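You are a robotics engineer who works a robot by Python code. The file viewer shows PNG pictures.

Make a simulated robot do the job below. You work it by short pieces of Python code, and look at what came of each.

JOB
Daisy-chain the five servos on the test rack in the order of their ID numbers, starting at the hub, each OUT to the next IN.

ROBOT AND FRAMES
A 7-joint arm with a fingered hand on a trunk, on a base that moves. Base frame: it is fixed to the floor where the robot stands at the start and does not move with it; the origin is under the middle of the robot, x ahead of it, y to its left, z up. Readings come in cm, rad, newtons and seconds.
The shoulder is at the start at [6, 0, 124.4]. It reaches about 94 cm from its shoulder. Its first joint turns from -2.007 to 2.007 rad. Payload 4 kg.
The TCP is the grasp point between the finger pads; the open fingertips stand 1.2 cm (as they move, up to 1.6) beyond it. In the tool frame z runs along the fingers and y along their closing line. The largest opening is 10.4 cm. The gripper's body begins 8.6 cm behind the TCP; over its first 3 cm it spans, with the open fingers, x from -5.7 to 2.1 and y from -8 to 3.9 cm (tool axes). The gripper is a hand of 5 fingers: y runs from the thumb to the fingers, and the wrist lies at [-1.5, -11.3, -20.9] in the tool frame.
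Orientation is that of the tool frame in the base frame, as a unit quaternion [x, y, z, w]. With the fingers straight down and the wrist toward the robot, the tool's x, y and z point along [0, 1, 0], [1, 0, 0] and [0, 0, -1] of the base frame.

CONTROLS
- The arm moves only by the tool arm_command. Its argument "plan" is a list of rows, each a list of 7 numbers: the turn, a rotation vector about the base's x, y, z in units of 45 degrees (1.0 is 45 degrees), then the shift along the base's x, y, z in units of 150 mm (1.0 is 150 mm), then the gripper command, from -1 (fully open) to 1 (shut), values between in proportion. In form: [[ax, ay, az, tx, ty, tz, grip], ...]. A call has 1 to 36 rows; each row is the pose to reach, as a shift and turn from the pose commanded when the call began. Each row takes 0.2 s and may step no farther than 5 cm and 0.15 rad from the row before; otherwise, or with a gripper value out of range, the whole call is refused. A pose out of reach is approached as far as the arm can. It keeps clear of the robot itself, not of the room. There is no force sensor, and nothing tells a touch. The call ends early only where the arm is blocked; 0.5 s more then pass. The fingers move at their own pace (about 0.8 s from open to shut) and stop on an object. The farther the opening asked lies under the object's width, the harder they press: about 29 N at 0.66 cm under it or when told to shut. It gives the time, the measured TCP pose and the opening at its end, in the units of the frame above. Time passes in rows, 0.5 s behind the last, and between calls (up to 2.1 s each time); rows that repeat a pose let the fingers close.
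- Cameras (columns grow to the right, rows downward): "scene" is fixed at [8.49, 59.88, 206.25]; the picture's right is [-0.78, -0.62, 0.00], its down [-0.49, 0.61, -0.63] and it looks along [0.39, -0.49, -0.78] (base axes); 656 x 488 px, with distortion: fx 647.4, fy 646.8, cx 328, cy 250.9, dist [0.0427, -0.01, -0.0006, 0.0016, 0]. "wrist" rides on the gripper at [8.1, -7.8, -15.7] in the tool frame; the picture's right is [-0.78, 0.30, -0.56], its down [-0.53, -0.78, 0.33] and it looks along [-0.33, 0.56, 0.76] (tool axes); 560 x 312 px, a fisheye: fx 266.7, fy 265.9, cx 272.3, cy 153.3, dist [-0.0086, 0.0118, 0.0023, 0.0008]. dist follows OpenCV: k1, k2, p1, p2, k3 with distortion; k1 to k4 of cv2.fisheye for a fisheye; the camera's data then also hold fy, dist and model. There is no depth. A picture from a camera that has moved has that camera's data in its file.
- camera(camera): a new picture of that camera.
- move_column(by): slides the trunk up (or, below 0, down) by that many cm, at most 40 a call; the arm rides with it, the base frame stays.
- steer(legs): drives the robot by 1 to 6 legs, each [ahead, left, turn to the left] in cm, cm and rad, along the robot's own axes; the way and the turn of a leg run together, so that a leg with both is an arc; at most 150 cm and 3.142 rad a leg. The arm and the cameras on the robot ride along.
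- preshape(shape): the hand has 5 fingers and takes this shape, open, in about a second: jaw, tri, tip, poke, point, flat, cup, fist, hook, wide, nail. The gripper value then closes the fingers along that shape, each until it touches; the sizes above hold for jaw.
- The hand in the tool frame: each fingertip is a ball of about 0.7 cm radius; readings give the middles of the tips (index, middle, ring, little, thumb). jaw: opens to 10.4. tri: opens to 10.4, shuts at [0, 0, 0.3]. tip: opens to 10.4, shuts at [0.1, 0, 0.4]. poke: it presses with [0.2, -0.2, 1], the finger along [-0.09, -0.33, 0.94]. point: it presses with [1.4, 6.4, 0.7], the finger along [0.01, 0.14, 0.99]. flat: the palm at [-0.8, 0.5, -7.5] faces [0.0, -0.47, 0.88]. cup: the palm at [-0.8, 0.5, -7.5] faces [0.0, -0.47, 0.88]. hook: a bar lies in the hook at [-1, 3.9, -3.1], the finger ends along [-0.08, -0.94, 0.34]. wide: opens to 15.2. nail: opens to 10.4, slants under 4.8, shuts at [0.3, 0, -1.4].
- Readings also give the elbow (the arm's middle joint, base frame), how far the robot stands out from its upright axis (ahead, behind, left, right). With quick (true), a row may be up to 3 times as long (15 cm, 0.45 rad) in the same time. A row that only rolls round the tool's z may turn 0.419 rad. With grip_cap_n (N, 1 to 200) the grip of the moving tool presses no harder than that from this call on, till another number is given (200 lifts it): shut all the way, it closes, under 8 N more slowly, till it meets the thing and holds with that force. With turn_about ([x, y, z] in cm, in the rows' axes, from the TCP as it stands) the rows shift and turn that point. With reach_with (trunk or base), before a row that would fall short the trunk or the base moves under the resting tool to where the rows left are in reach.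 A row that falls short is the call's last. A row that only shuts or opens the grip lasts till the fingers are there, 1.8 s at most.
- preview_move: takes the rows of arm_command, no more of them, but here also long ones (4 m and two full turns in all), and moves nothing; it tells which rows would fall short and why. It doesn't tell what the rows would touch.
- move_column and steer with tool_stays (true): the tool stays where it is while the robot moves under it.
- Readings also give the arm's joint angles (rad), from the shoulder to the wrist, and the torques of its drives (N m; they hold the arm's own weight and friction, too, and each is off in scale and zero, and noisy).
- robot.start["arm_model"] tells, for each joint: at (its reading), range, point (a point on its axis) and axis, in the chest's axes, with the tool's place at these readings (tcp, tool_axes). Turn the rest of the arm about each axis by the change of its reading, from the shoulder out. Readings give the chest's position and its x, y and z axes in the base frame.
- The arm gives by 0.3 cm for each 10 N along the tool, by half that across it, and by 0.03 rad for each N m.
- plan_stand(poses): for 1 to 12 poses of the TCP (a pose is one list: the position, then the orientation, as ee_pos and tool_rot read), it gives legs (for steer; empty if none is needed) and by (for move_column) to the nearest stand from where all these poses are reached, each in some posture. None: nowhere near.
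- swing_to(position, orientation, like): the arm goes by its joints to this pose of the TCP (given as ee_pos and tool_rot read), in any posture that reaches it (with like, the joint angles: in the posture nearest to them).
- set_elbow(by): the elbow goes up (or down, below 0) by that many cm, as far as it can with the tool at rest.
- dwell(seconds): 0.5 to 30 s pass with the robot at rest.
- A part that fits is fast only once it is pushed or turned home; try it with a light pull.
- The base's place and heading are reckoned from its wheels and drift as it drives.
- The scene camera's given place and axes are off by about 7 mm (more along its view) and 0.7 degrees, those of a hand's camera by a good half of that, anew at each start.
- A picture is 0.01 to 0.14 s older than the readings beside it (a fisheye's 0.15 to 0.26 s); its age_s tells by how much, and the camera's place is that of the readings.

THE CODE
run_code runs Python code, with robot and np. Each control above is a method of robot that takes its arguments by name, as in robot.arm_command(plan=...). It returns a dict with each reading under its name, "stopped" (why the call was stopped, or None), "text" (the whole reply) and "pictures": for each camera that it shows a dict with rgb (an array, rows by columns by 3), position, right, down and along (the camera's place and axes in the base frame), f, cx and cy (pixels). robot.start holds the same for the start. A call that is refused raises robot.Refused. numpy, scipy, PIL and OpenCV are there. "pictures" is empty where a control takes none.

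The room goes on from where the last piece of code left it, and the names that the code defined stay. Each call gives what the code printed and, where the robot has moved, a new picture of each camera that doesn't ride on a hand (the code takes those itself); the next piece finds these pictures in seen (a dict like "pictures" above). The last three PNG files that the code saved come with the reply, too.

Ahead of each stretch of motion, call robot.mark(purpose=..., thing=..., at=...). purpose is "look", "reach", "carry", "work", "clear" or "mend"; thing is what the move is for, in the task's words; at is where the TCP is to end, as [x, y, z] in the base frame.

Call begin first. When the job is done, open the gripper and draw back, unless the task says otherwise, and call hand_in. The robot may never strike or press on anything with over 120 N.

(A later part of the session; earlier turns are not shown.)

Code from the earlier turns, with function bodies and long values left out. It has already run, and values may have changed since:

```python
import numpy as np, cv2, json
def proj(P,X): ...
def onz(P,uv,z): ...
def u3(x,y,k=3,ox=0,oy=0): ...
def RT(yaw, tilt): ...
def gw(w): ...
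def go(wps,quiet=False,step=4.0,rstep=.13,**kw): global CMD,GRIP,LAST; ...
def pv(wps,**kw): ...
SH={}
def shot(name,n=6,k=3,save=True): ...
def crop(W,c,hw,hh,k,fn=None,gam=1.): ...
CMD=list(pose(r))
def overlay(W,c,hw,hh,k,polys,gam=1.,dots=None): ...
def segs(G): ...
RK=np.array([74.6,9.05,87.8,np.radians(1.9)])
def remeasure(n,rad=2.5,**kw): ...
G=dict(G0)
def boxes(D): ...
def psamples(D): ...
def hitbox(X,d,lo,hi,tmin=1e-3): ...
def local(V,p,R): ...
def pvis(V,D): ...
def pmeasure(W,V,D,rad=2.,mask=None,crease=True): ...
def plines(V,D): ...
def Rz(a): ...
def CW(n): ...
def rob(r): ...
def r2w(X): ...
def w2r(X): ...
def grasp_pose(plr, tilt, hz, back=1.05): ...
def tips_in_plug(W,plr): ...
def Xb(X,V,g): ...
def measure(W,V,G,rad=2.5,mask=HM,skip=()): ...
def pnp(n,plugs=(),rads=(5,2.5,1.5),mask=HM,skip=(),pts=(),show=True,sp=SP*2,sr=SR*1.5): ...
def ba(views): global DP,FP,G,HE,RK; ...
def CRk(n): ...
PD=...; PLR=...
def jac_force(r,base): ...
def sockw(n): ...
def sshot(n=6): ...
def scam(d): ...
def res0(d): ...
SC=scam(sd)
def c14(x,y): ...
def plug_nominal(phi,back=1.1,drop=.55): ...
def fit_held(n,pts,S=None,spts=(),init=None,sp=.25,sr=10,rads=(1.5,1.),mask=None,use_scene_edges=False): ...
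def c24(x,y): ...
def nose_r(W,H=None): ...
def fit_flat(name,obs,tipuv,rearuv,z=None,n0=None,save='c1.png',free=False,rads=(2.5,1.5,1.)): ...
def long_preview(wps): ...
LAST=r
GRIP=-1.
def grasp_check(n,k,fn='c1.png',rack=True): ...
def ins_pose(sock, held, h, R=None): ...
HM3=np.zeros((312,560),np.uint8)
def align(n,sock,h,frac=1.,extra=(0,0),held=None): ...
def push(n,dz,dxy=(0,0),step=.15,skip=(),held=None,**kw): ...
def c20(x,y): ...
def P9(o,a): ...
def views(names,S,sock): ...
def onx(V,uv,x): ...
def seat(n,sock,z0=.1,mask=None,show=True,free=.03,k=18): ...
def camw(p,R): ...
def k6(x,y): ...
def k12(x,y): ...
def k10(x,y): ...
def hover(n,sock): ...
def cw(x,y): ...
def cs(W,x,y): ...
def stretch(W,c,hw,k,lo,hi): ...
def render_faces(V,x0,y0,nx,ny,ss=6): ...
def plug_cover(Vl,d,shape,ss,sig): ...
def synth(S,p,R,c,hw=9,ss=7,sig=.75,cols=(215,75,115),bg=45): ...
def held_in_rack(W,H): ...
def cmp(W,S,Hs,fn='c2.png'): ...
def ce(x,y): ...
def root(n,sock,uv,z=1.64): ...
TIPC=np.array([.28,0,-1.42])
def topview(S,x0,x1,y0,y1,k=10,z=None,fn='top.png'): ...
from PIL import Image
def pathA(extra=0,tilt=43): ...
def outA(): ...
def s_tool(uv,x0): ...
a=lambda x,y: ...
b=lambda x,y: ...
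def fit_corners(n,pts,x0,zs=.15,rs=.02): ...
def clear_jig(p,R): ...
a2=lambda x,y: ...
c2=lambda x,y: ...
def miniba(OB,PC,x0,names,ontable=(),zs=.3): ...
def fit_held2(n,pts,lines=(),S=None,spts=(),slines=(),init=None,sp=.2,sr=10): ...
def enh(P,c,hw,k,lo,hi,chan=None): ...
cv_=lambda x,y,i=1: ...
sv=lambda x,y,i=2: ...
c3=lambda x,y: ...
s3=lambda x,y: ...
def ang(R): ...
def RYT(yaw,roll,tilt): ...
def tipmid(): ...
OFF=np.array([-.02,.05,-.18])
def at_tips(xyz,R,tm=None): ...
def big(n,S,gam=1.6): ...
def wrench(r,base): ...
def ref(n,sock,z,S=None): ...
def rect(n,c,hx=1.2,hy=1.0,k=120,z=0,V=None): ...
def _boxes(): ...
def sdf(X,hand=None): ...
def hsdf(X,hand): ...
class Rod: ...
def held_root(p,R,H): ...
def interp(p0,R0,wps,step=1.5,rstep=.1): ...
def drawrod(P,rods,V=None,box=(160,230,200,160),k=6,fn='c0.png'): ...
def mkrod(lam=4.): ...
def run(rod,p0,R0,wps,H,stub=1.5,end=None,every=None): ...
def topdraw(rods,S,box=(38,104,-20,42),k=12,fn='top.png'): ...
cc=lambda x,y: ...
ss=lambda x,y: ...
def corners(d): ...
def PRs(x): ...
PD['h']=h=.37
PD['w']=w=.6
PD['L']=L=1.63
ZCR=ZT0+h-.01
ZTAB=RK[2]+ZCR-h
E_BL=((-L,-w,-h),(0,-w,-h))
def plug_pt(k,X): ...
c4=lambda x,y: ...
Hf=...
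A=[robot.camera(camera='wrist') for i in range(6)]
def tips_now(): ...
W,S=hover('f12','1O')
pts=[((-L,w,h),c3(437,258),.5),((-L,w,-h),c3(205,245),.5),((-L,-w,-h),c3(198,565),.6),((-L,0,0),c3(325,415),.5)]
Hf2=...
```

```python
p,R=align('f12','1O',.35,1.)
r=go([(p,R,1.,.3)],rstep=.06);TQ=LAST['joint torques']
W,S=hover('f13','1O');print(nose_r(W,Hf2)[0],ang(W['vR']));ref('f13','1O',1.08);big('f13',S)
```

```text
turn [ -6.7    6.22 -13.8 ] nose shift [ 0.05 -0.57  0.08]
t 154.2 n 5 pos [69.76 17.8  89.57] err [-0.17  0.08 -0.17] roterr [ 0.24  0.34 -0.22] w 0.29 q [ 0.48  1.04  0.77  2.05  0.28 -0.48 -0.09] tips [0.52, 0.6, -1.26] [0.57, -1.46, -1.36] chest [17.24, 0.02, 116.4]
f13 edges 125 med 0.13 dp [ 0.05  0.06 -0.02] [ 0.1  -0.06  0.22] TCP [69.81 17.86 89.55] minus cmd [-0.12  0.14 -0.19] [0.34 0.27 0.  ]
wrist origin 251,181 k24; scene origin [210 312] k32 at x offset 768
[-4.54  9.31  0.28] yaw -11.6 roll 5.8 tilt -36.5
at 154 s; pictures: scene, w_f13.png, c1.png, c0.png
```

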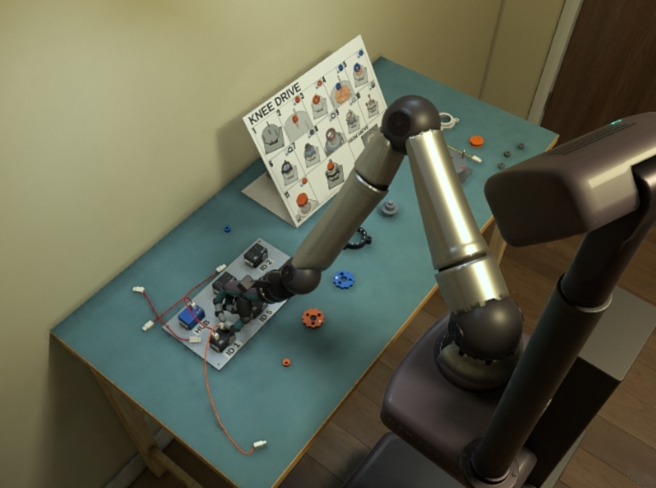

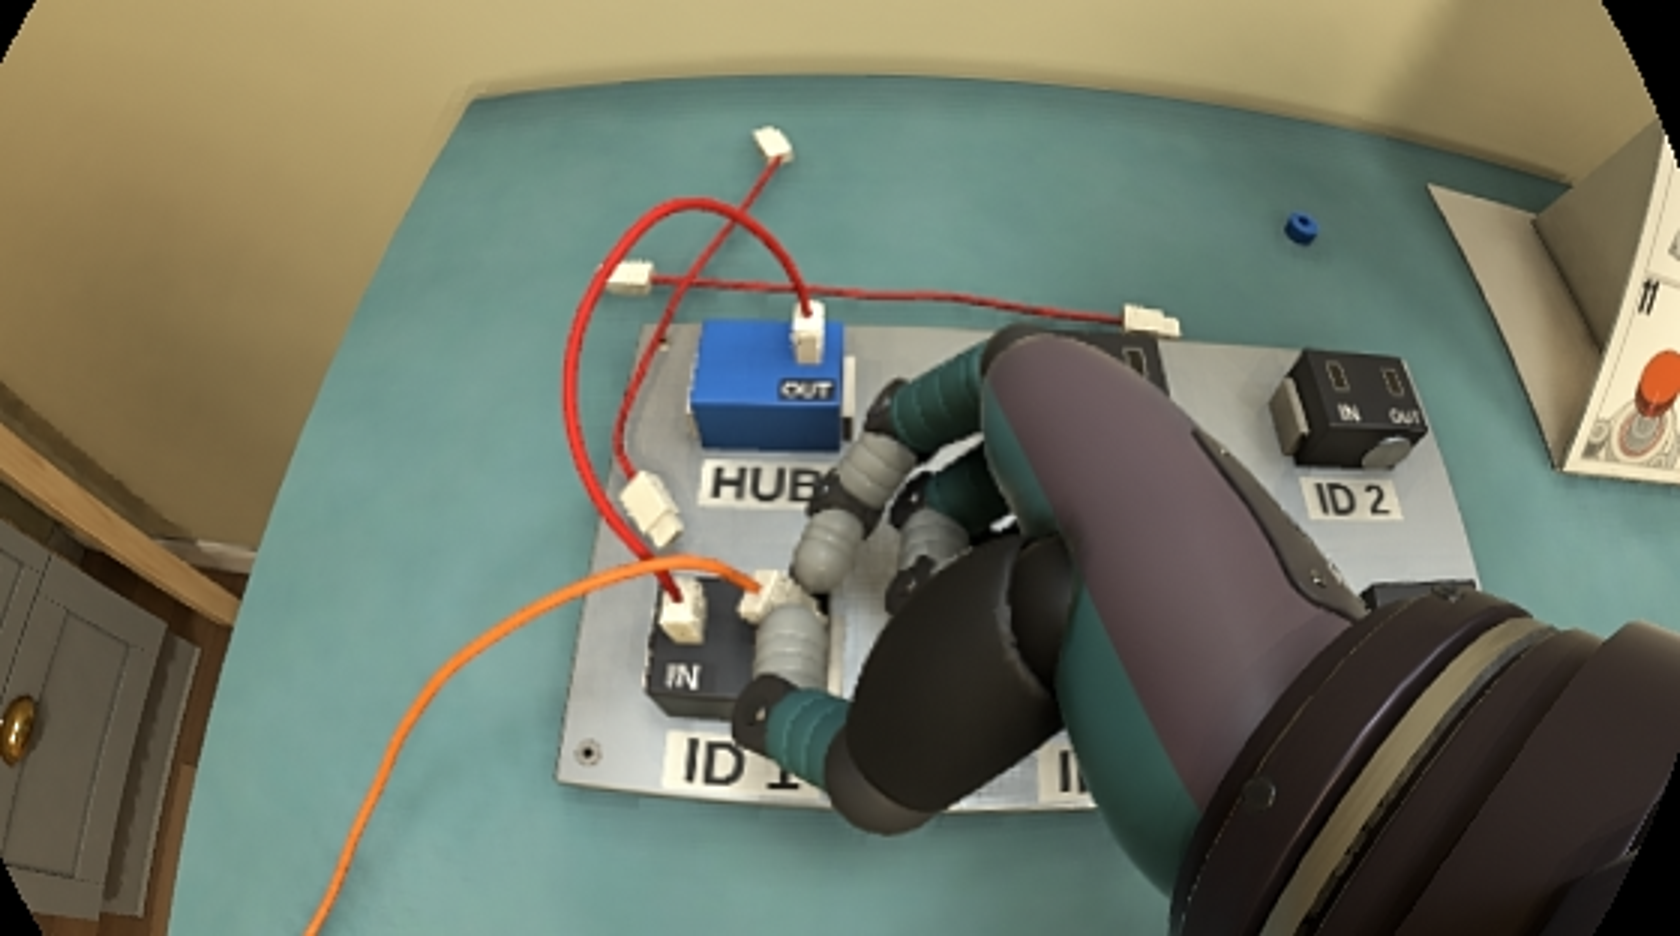

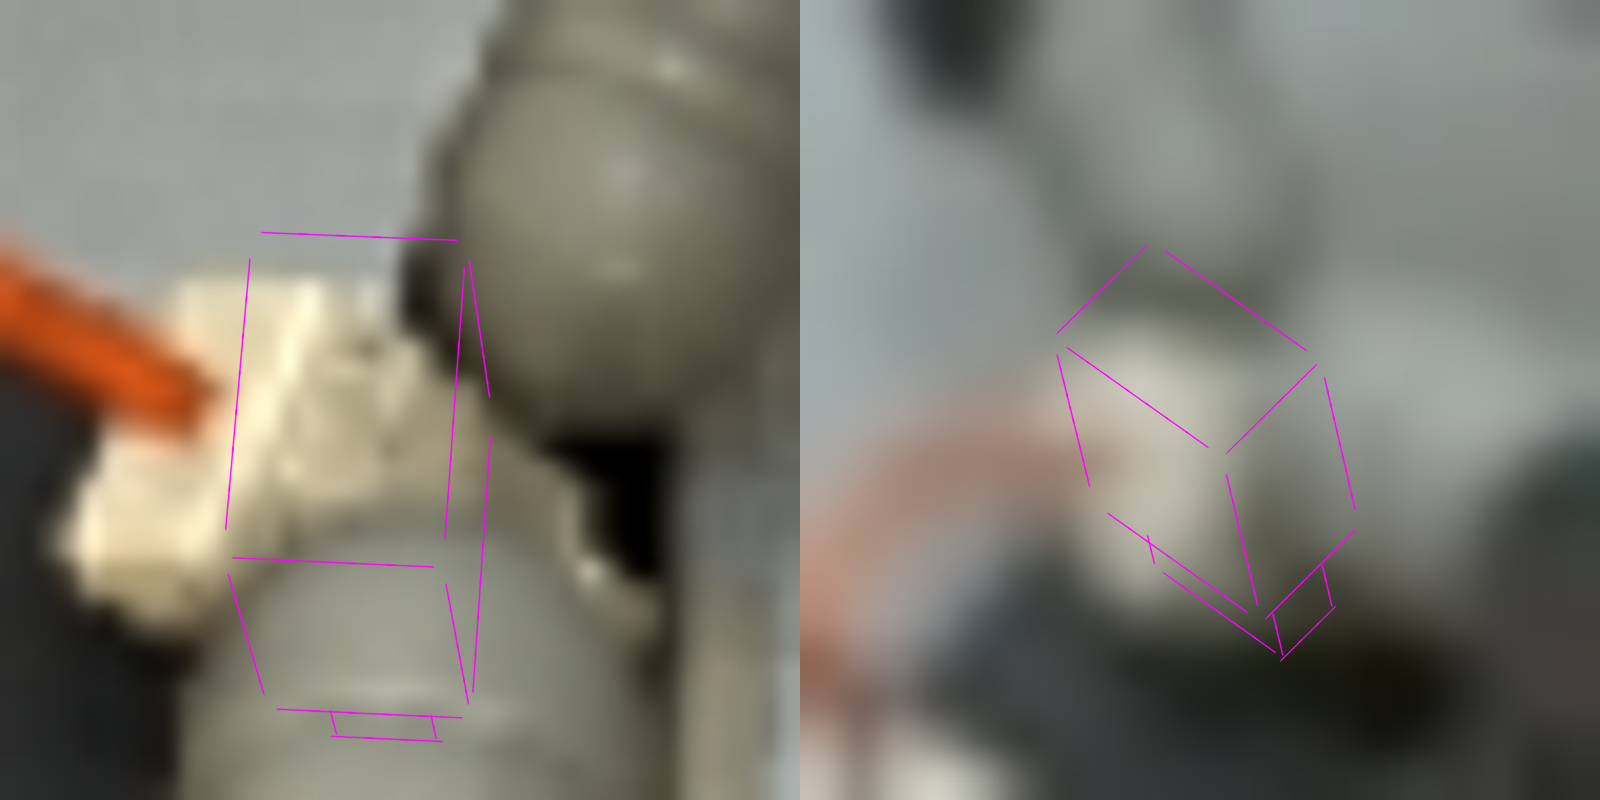

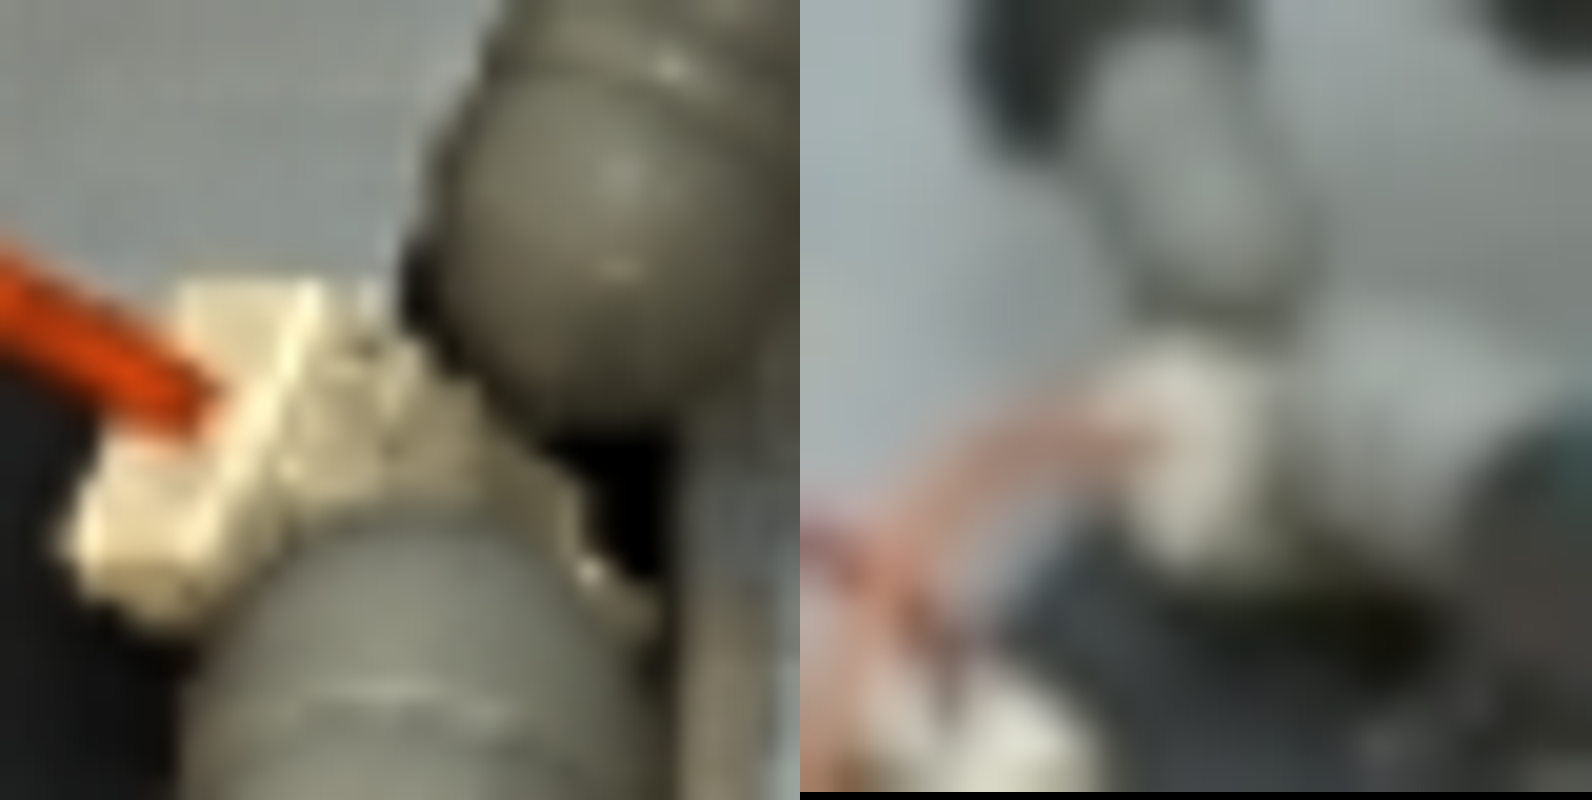

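```python
pts=[((-L,w,h),c3(325,278),.6),((-L,w,-h),c3(180,280),.6),((-L,-w,h),c3(205,570),.7),((-L,-w,-h),c3(68,555),.7),((-L,0,0),c3(195,415),.6),((0,w,h),c3(580,480),1.)]
Hf3=fit_held2('f13',pts,[E_BL+(c3(165,632),.8)],S,[((-L,0,0),s3(1170,445),.7),((-L,-w,-h),s3(1165,570),.9),((-L,w,h),s3(1195,335),.9)],init=Hf,sp=.4,sr=40)
print(Hf3);nax=Hf3[1][:,0];print('phi',np.degrees(np.arctan2(-nax[0],nax[2])))
```

```text
res [ 0.5 -0.6 -0.  -0.9  0.4  0.4 -0.7  0.7 -0.   0.3  0.7  0.4 -0.5 -0.6  0.   0.1 -0.6 -1.7  0.1]
rot(roll,pitch,yaw) [  3.11 -26.62   4.19] sd [0.08 0.1  0.17] [2.33 3.04 2.5 ]
in rack: shoulder [-4.71  8.89  0.94] nose tip [-4.83  8.49  0.33] axis [-0.16 -0.54 -0.83] width dir [ 0.96 -0.27 -0.02]
tips in plug [-0.94  1.08  0.73 -1.13 -0.96  0.96]
(array([-0.15, -0.37, -0.17]), array([[-0.94,  0.03, -0.33],
       [ 0.05,  1.  , -0.07],
       [ 0.33, -0.09, -0.94]]))
phi 70.82260965525712
at 154 s; pictures: c1.png
```

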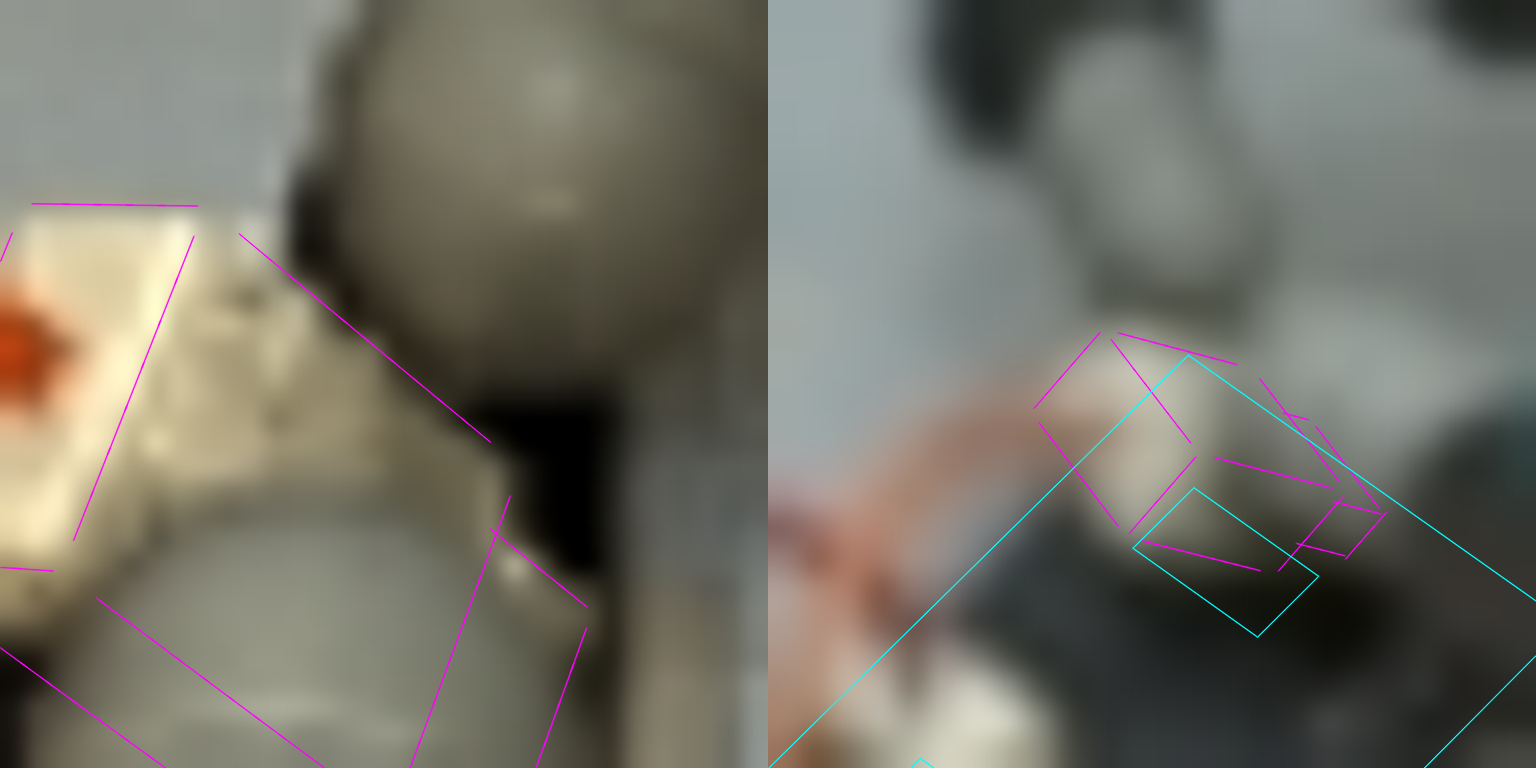

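```python
Rl=RT(-5,17);P=np.array([50.5,4.,ZTAB+1.45])
wps=[(CMD[0]+[0,0,2.4],None,1.,.8),([60,15,97.],RT(-8,-10),1.,3.),([51.5,9,95.],Rl,1.,3.),(P+[0,1,1.5]-Rl@TIPC,Rl,1.,2.5),(P-Rl@TIPC-OFF,Rl,1.,1.)]
pv(wps,rstep=.1)
robot.mark(purpose='mend',thing='orange lead plug, regrip on the table',at=[50.5,3.4,85.4])
r=go(wps,rstep=.1,grip_cap_n=7)
W=shot('f14');S=sshot();topview(S,40,86,-8,42,k=16)
```

```text
19 every row is in reach
fingertips at the last pose, as now bent (base frame): [[51.1, 4.1, 86.4], [50.3, 4.1, 91.1], [49.9, 2.9, 92.3], [49.8, 1.9, 93.2], [49.1, 4.4, 86.4]]
t 159.2 n 19 pos [50.3   3.25 85.23] err [-0.16 -0.02 -0.19] roterr [-0.02 -0.03 -0.16] w 0.01 q [-0.23  0.85  0.24  2.52  0.83 -0.98 -0.41] tips [0.48, 0.18, -1.49] [0.32, -0.93, -1.59] chest [17.19, 0.1, 116.47]
at 159 s; pictures: scene, w_f14.png, top.png
```

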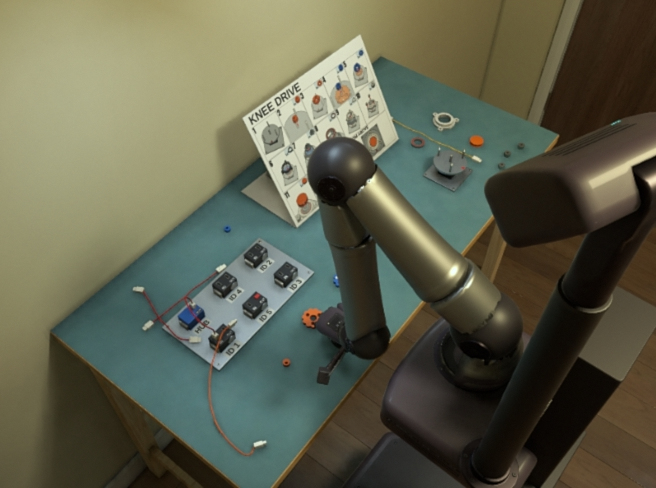

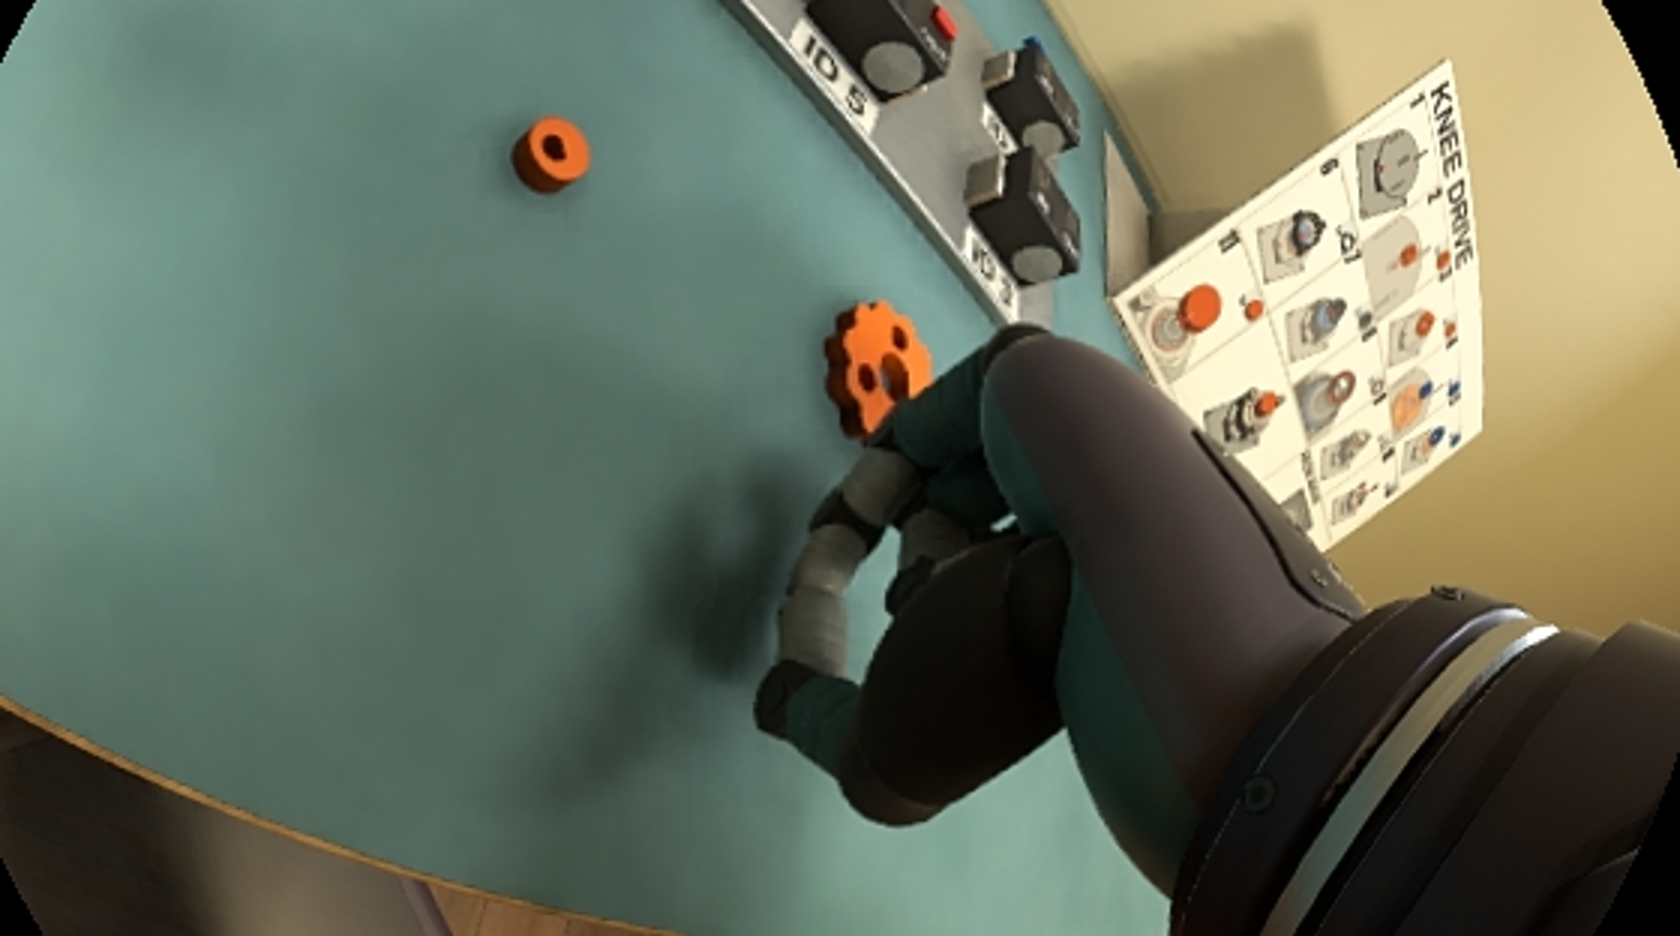

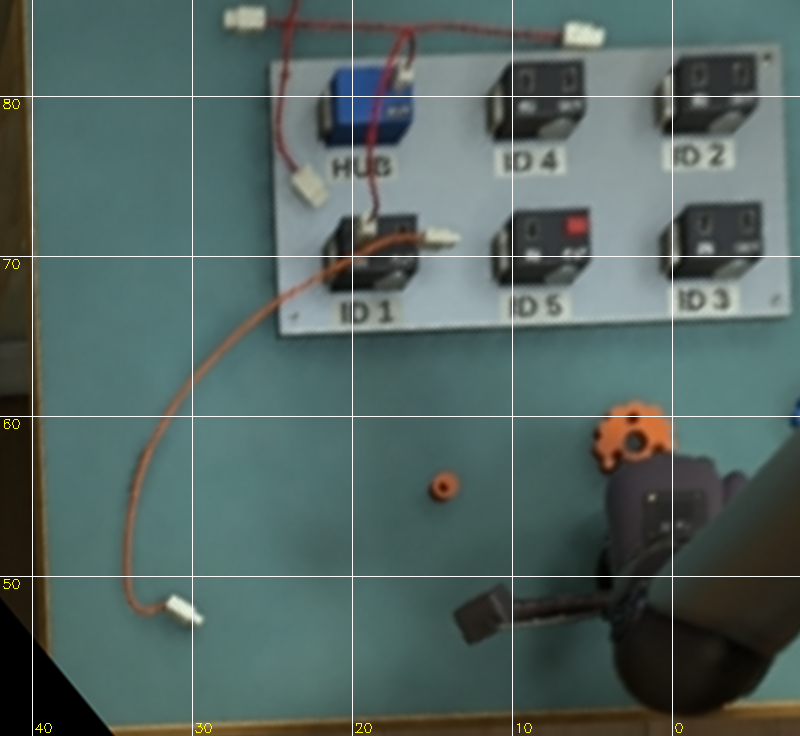

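```python
S=sshot(16);c=proj(SC,np.array([-4.7,8,0.3]))[0]
Image.fromarray(overlay(S,c,18,16,30,[(proj(SC,[a_,b_]),(0,255,255)) for a_,b_,t,_,_ in segs(G) if t!='plate'],gam=.7)).save('c1.png');print(np.round(c-[18,16]))
crop(S,(257,444),16,14,28,'c0.png',gam=.8)
```

```text
[210. 309.]
c0.png origin 241 430 k 28
at 159 s; pictures: c1.png, c0.png
```

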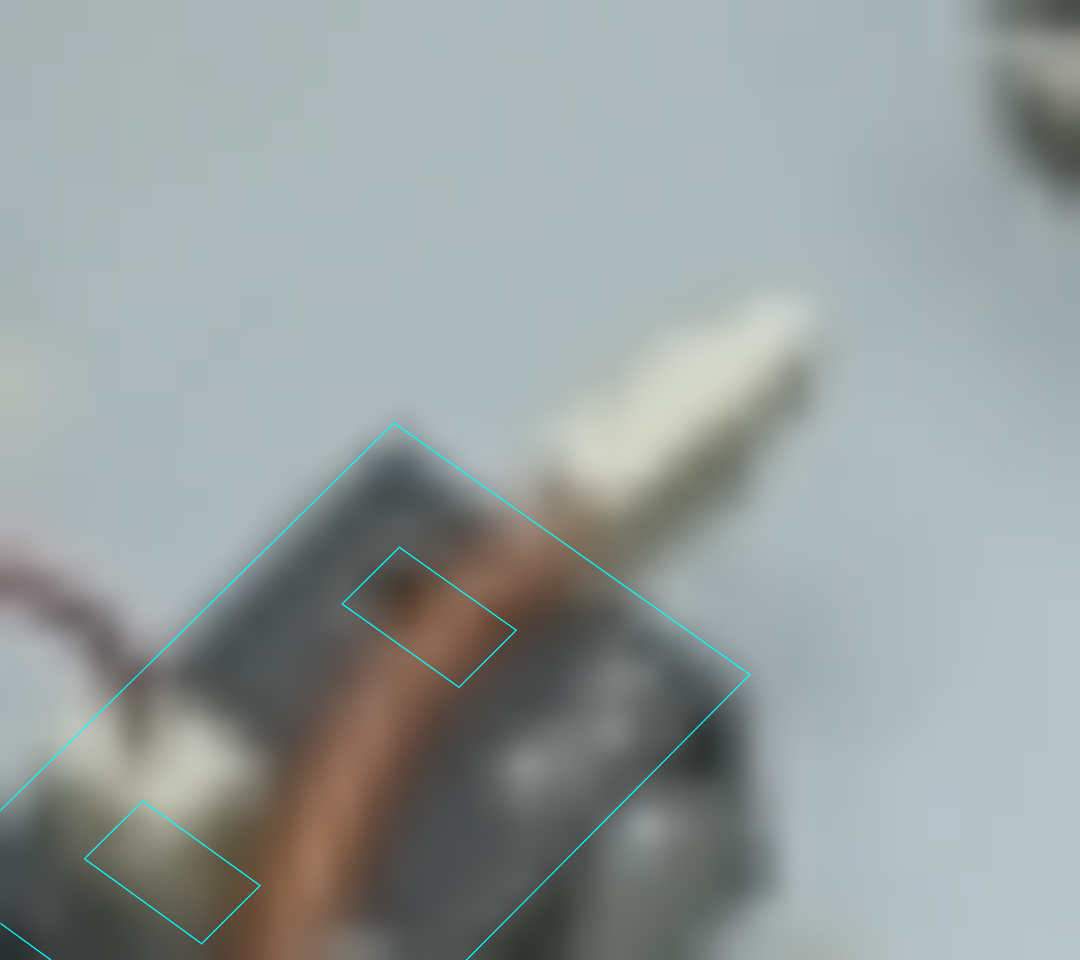

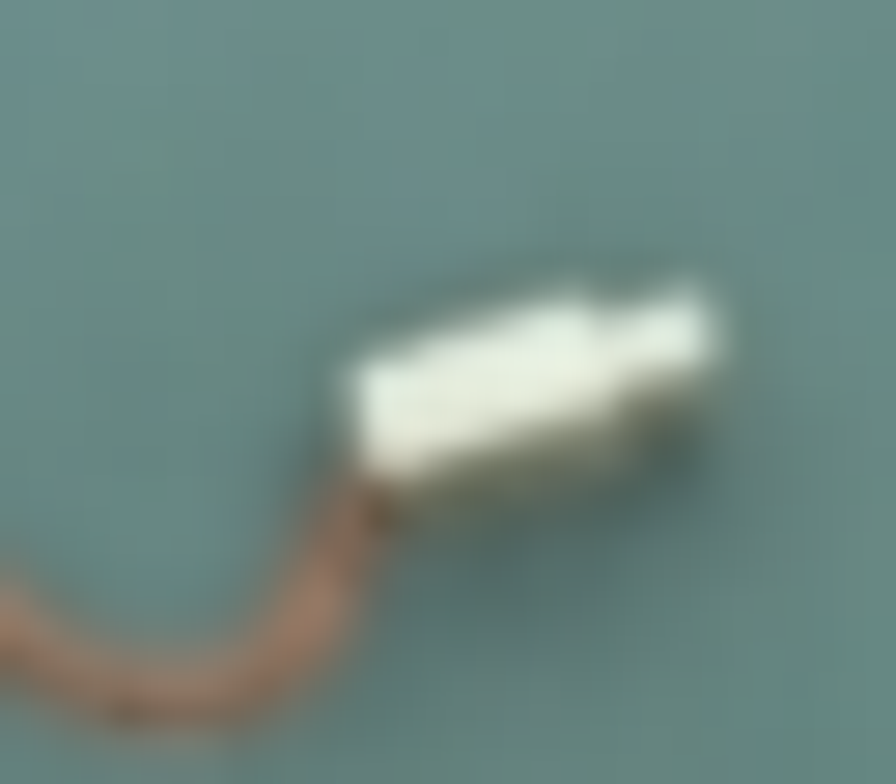

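```python
import inspect
r=robot.camera(camera='scene')
S=r['pictures']['scene']
from PIL import Image
Image.fromarray(S['rgb']).resize((1312,976),Image.LANCZOS).save('a.png')
```

```text
at 159 s; pictures: a.png
```

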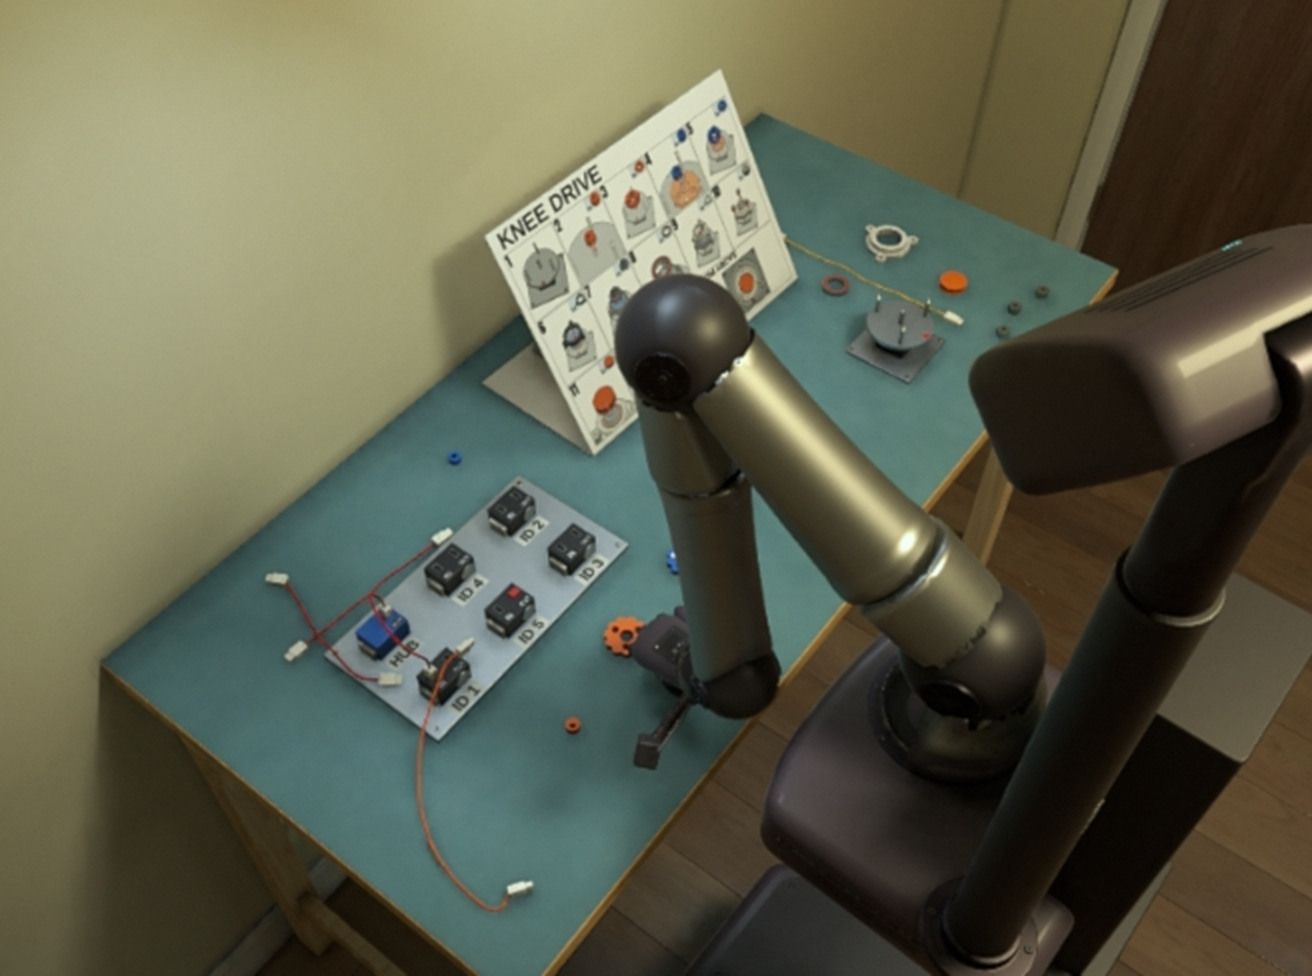

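```python
print(PD,TIPC,OFF,RK,ZCR,PLR,G)
S=sshot(10)
crop(S,(226,332),22,18,28,'a.png',gam=.7)
crop(S,(255,446),16,12,36,'b.png',gam=.8)
```

```text
{'L': 1.63, 'w': 0.6, 'h': 0.37, 'nl': np.float64(0.7315843496844958), 'nw': 0.46, 'nh': np.float64(0.18797225750237115)} [ 0.28  0.   -1.42] [-0.02  0.05 -0.18] [74.45  9.01 88.7   0.04] -3.266770986640269 {'B1': array([16.4 , -2.11, -3.3 , -1.33]), 'A1': array([21.66, -9.82, -3.3 , -1.58]), 'A2': array([20.14, 12.3 , -3.3 ,  0.43]), 'B2': array([10.91, 17.86, -3.3 ,  1.49]), 'C1': array([ 2.54, 26.37, -3.3 ,  0.83]), 'C2': array([-18.54,  20.26,  -3.3 ,  -2.86]), 'O1': array([-24.28,  -5.59,  -3.26,  -1.95]), 'O2': array([-26.97, -68.2 ,  -3.4 ,  -1.66])} {'cp': np.float64(10.49815472101827), 'rp': np.float64(9.003228671517567), 'sp': np.float64(1.2993983929915098), 'ra': np.float64(0.5600140987128375), 'rb': np.float64(0.2924023562332111), 'ub': np.float64(1.296392612821924), 'uf': np.float64(-2.1095692900435092), 'hv': np.float64(2.3209079337546235), 'pz': np.float64(-2.893470536607416), 'pb': np.float64(8.003361108107276), 'pf': np.float64(-8.821244358973939), 'pl': np.float64(15.856347462457311), 'pr': np.float64(-15.891655917379046), 'br': np.float64(0.2021586307155269)}
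a.png origin 204 314 k 28
b.png origin 239 434 k 36
at 159 s; pictures: a.png, b.png
```

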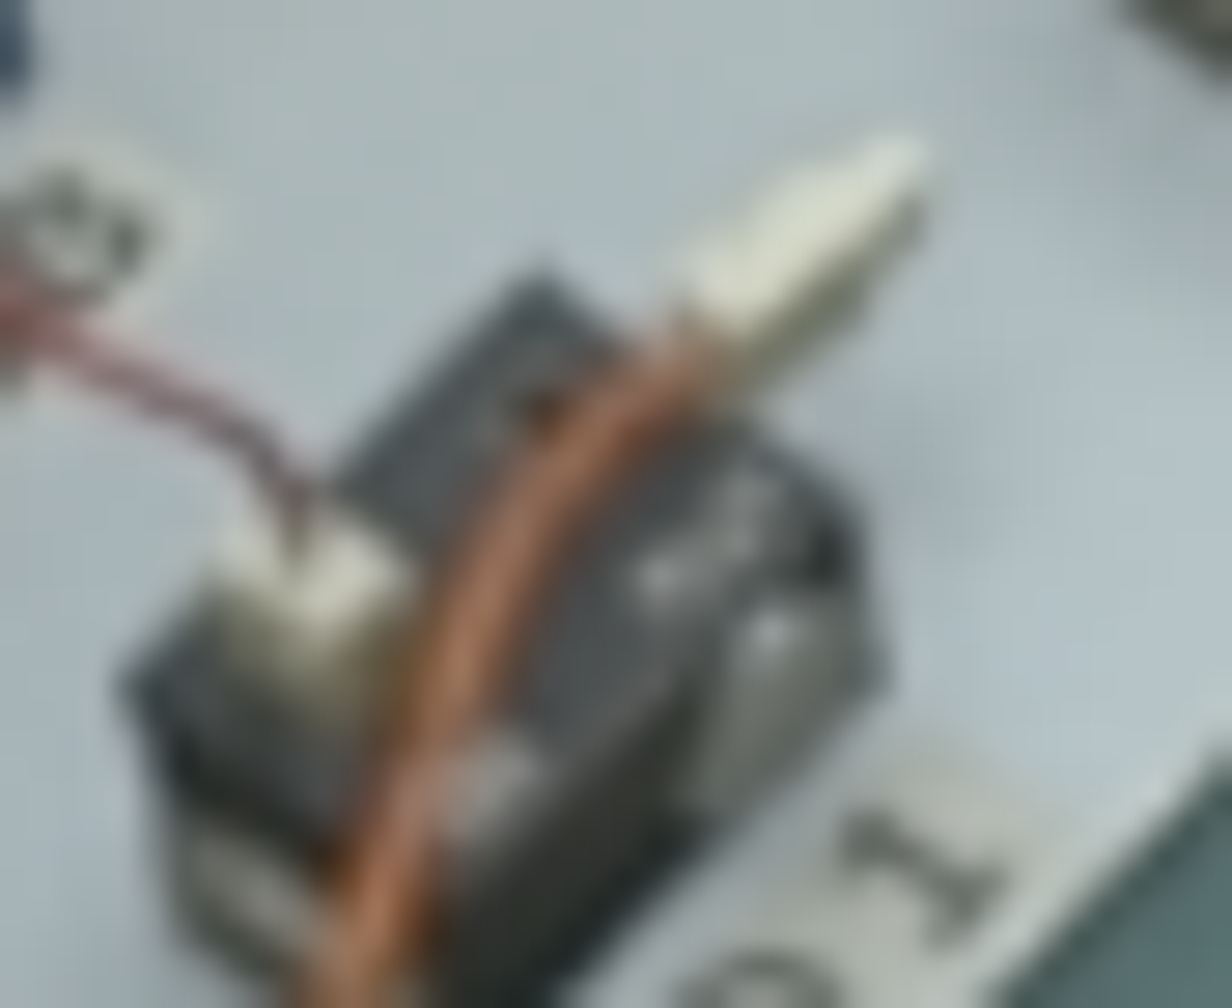

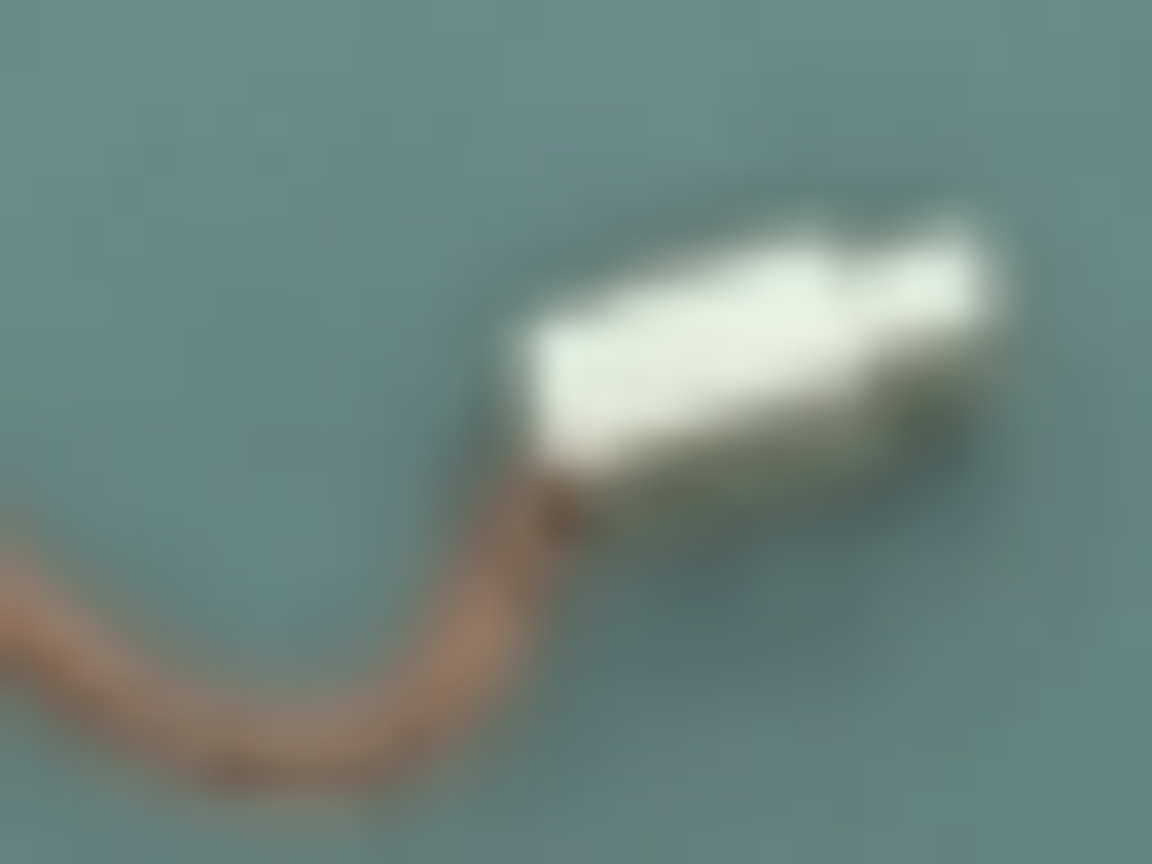

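```python
print(np.array(LAST['fingertips']))
print(LAST['text'])
print(list(SH.keys()))
```

```text
[[ 0.48  0.18 -1.49]
 [-0.92 -0.2  -5.77]
 [-2.42 -0.38 -6.62]
 [-3.75 -0.46 -7.06]
 [ 0.32 -0.93 -1.59]]
clock: 159.2
ee_pos: [50.3, 3.25, 85.23]
tool_rot: [0.73, 0.667, -0.109, 0.1]
gripper_width: 0.01
shape: nail
fingertips: [[0.48, 0.18, -1.49], [-0.92, -0.2, -5.77], [-2.42, -0.38, -6.62], [-3.75, -0.46, -7.06], [0.32, -0.93, -1.59]]
joint angles: [-0.234, 0.853, 0.239, 2.519, 0.833, -0.977, -0.412]
joint torques: [-0.22, -12.75, -0.68, 0.55, -0.15, -1.04, 0.0]
elbow: [48.93, 5.93, 139.53]
joints allow a turn about the tool's z of: [5.411, -4.887]
trunk travel left (down, up): [-74.4, 24.6]
robot x, y, heading: [16.89, -0.25, 0.007]
stands out: [39.7, 27.6, 27.6, 27.6]
chest position: [17.19, 0.1, 116.47]
chest axes: [[1.0, -0.0006, -0.0012], [0.0006, 1.0, -0.001], [0.0012, 0.001, 1.0]]
['a0', 'a1', 'a2', 'a3', 'a4', 'a5', 'a6', 'a7', 'b1', 'b2', 'b3', 'b4', 'b5', 'b6', 'b7', 'b8', 'c1', 'c2', 'c3', 'c4', 'c5', 'c6', 'c7', 'c8', 'c9', 'c10', 'c11', 'c12', 'c13', 'c14', 'd1', 'd2', 'd3', 'd4', 'd5', 'd6', 'd6b', 'd7', 'd8', 'd9', 'd10', 'd11', 'd12', 'd13', 'd14', 'd15', 'e0', 'e1', 'e2', 'e3', 'e4', 'e5', 'e6', 'e7', 'e7b', 'e8', 'e9', 'e10', 'e11', 'e12', 'e13', 'e14', 'e15', 'e15b', 'f1', 'f2', 'f3', 'f4', 'f5', 'f6', 'f7', 'f8', 'f9', 'f10', 'f10b', 'f11', 'f12', 'f13', 'f14']
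at 159 s; pictures: none, as the robot has not moved
```

```python
a=onz(SC,u3(700,350,28,204,314),.25)[0];b=onz(SC,u3(915,170,28,204,314),.15)[0]
print(a,b,r2w(a),r2w(b),np.linalg.norm(a-b))
d=(b-a)[:2];psi=np.degrees(np.arctan2(d[1],d[0])+RK[3]);print(psi)
c=r2w(a+(b-a)/np.linalg.norm(b-a)*.6)
R=RT(psi+90,22);p=c+[0,0,4]-R@TIPC
w=[(CMD[0]+[2,1.5,5],None,gw(1.)),(p+[-7,-4.5,0.5],RT(psi+90,20),gw(2.1)),(p,R,gw(2.1))]
pv(w)
robot.mark(purpose='mend',thing='orange lead plug hanging at ID 1',at=[float(x) for x in p])
go(w,grip_cap_n=6)
W=shot('g1',n=6);pnp('g1',mask=HM3,show=False,skip=['1O','1I']);S=sshot();W['S']=S
uv=proj(CRk('g1'),(a+b)/2)[0];print(uv)
crop(W,uv,40,36,14,'b.png',gam=.9)
```

```text
[-4.91  8.14  0.25] [-5.06  5.93  0.15] [69.24 16.96 88.95] [69.17 14.75 88.85] 2.2137082525970895
-91.78395631227701
8 every row is in reach
fingertips at the last pose, as now bent (base frame): [[69.4, 16.6, 92.8], [68.9, 16.9, 97.3], [68.7, 15.8, 98.6], [68.6, 14.8, 99.5], [68.2, 16.5, 92.9]]
t 161.3 n 8 pos [68.98 15.58 91.61] err [-0.21  0.01 -0.1 ] roterr [ 0.06 -0.01 -0.36] w 2.1 q [-0.36  0.77  0.26  1.87  1.6  -0.78 -1.4 ] tips [0.2, 1.82, -1.36] [0.3, -1.78, -1.52] chest [17.24, 0.14, 116.43]
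g1 edges 31 med 0.1 dp [-0.08 -0.15 -0.12] [-0.02  0.14  0.01] TCP [68.9  15.43 91.49] minus cmd [-0.29 -0.14 -0.21] [ 0.04  0.14 -0.35]
[237.   196.11]
b.png origin 197 160 k 14
at 161 s; pictures: scene, w_g1.png, b.png
```

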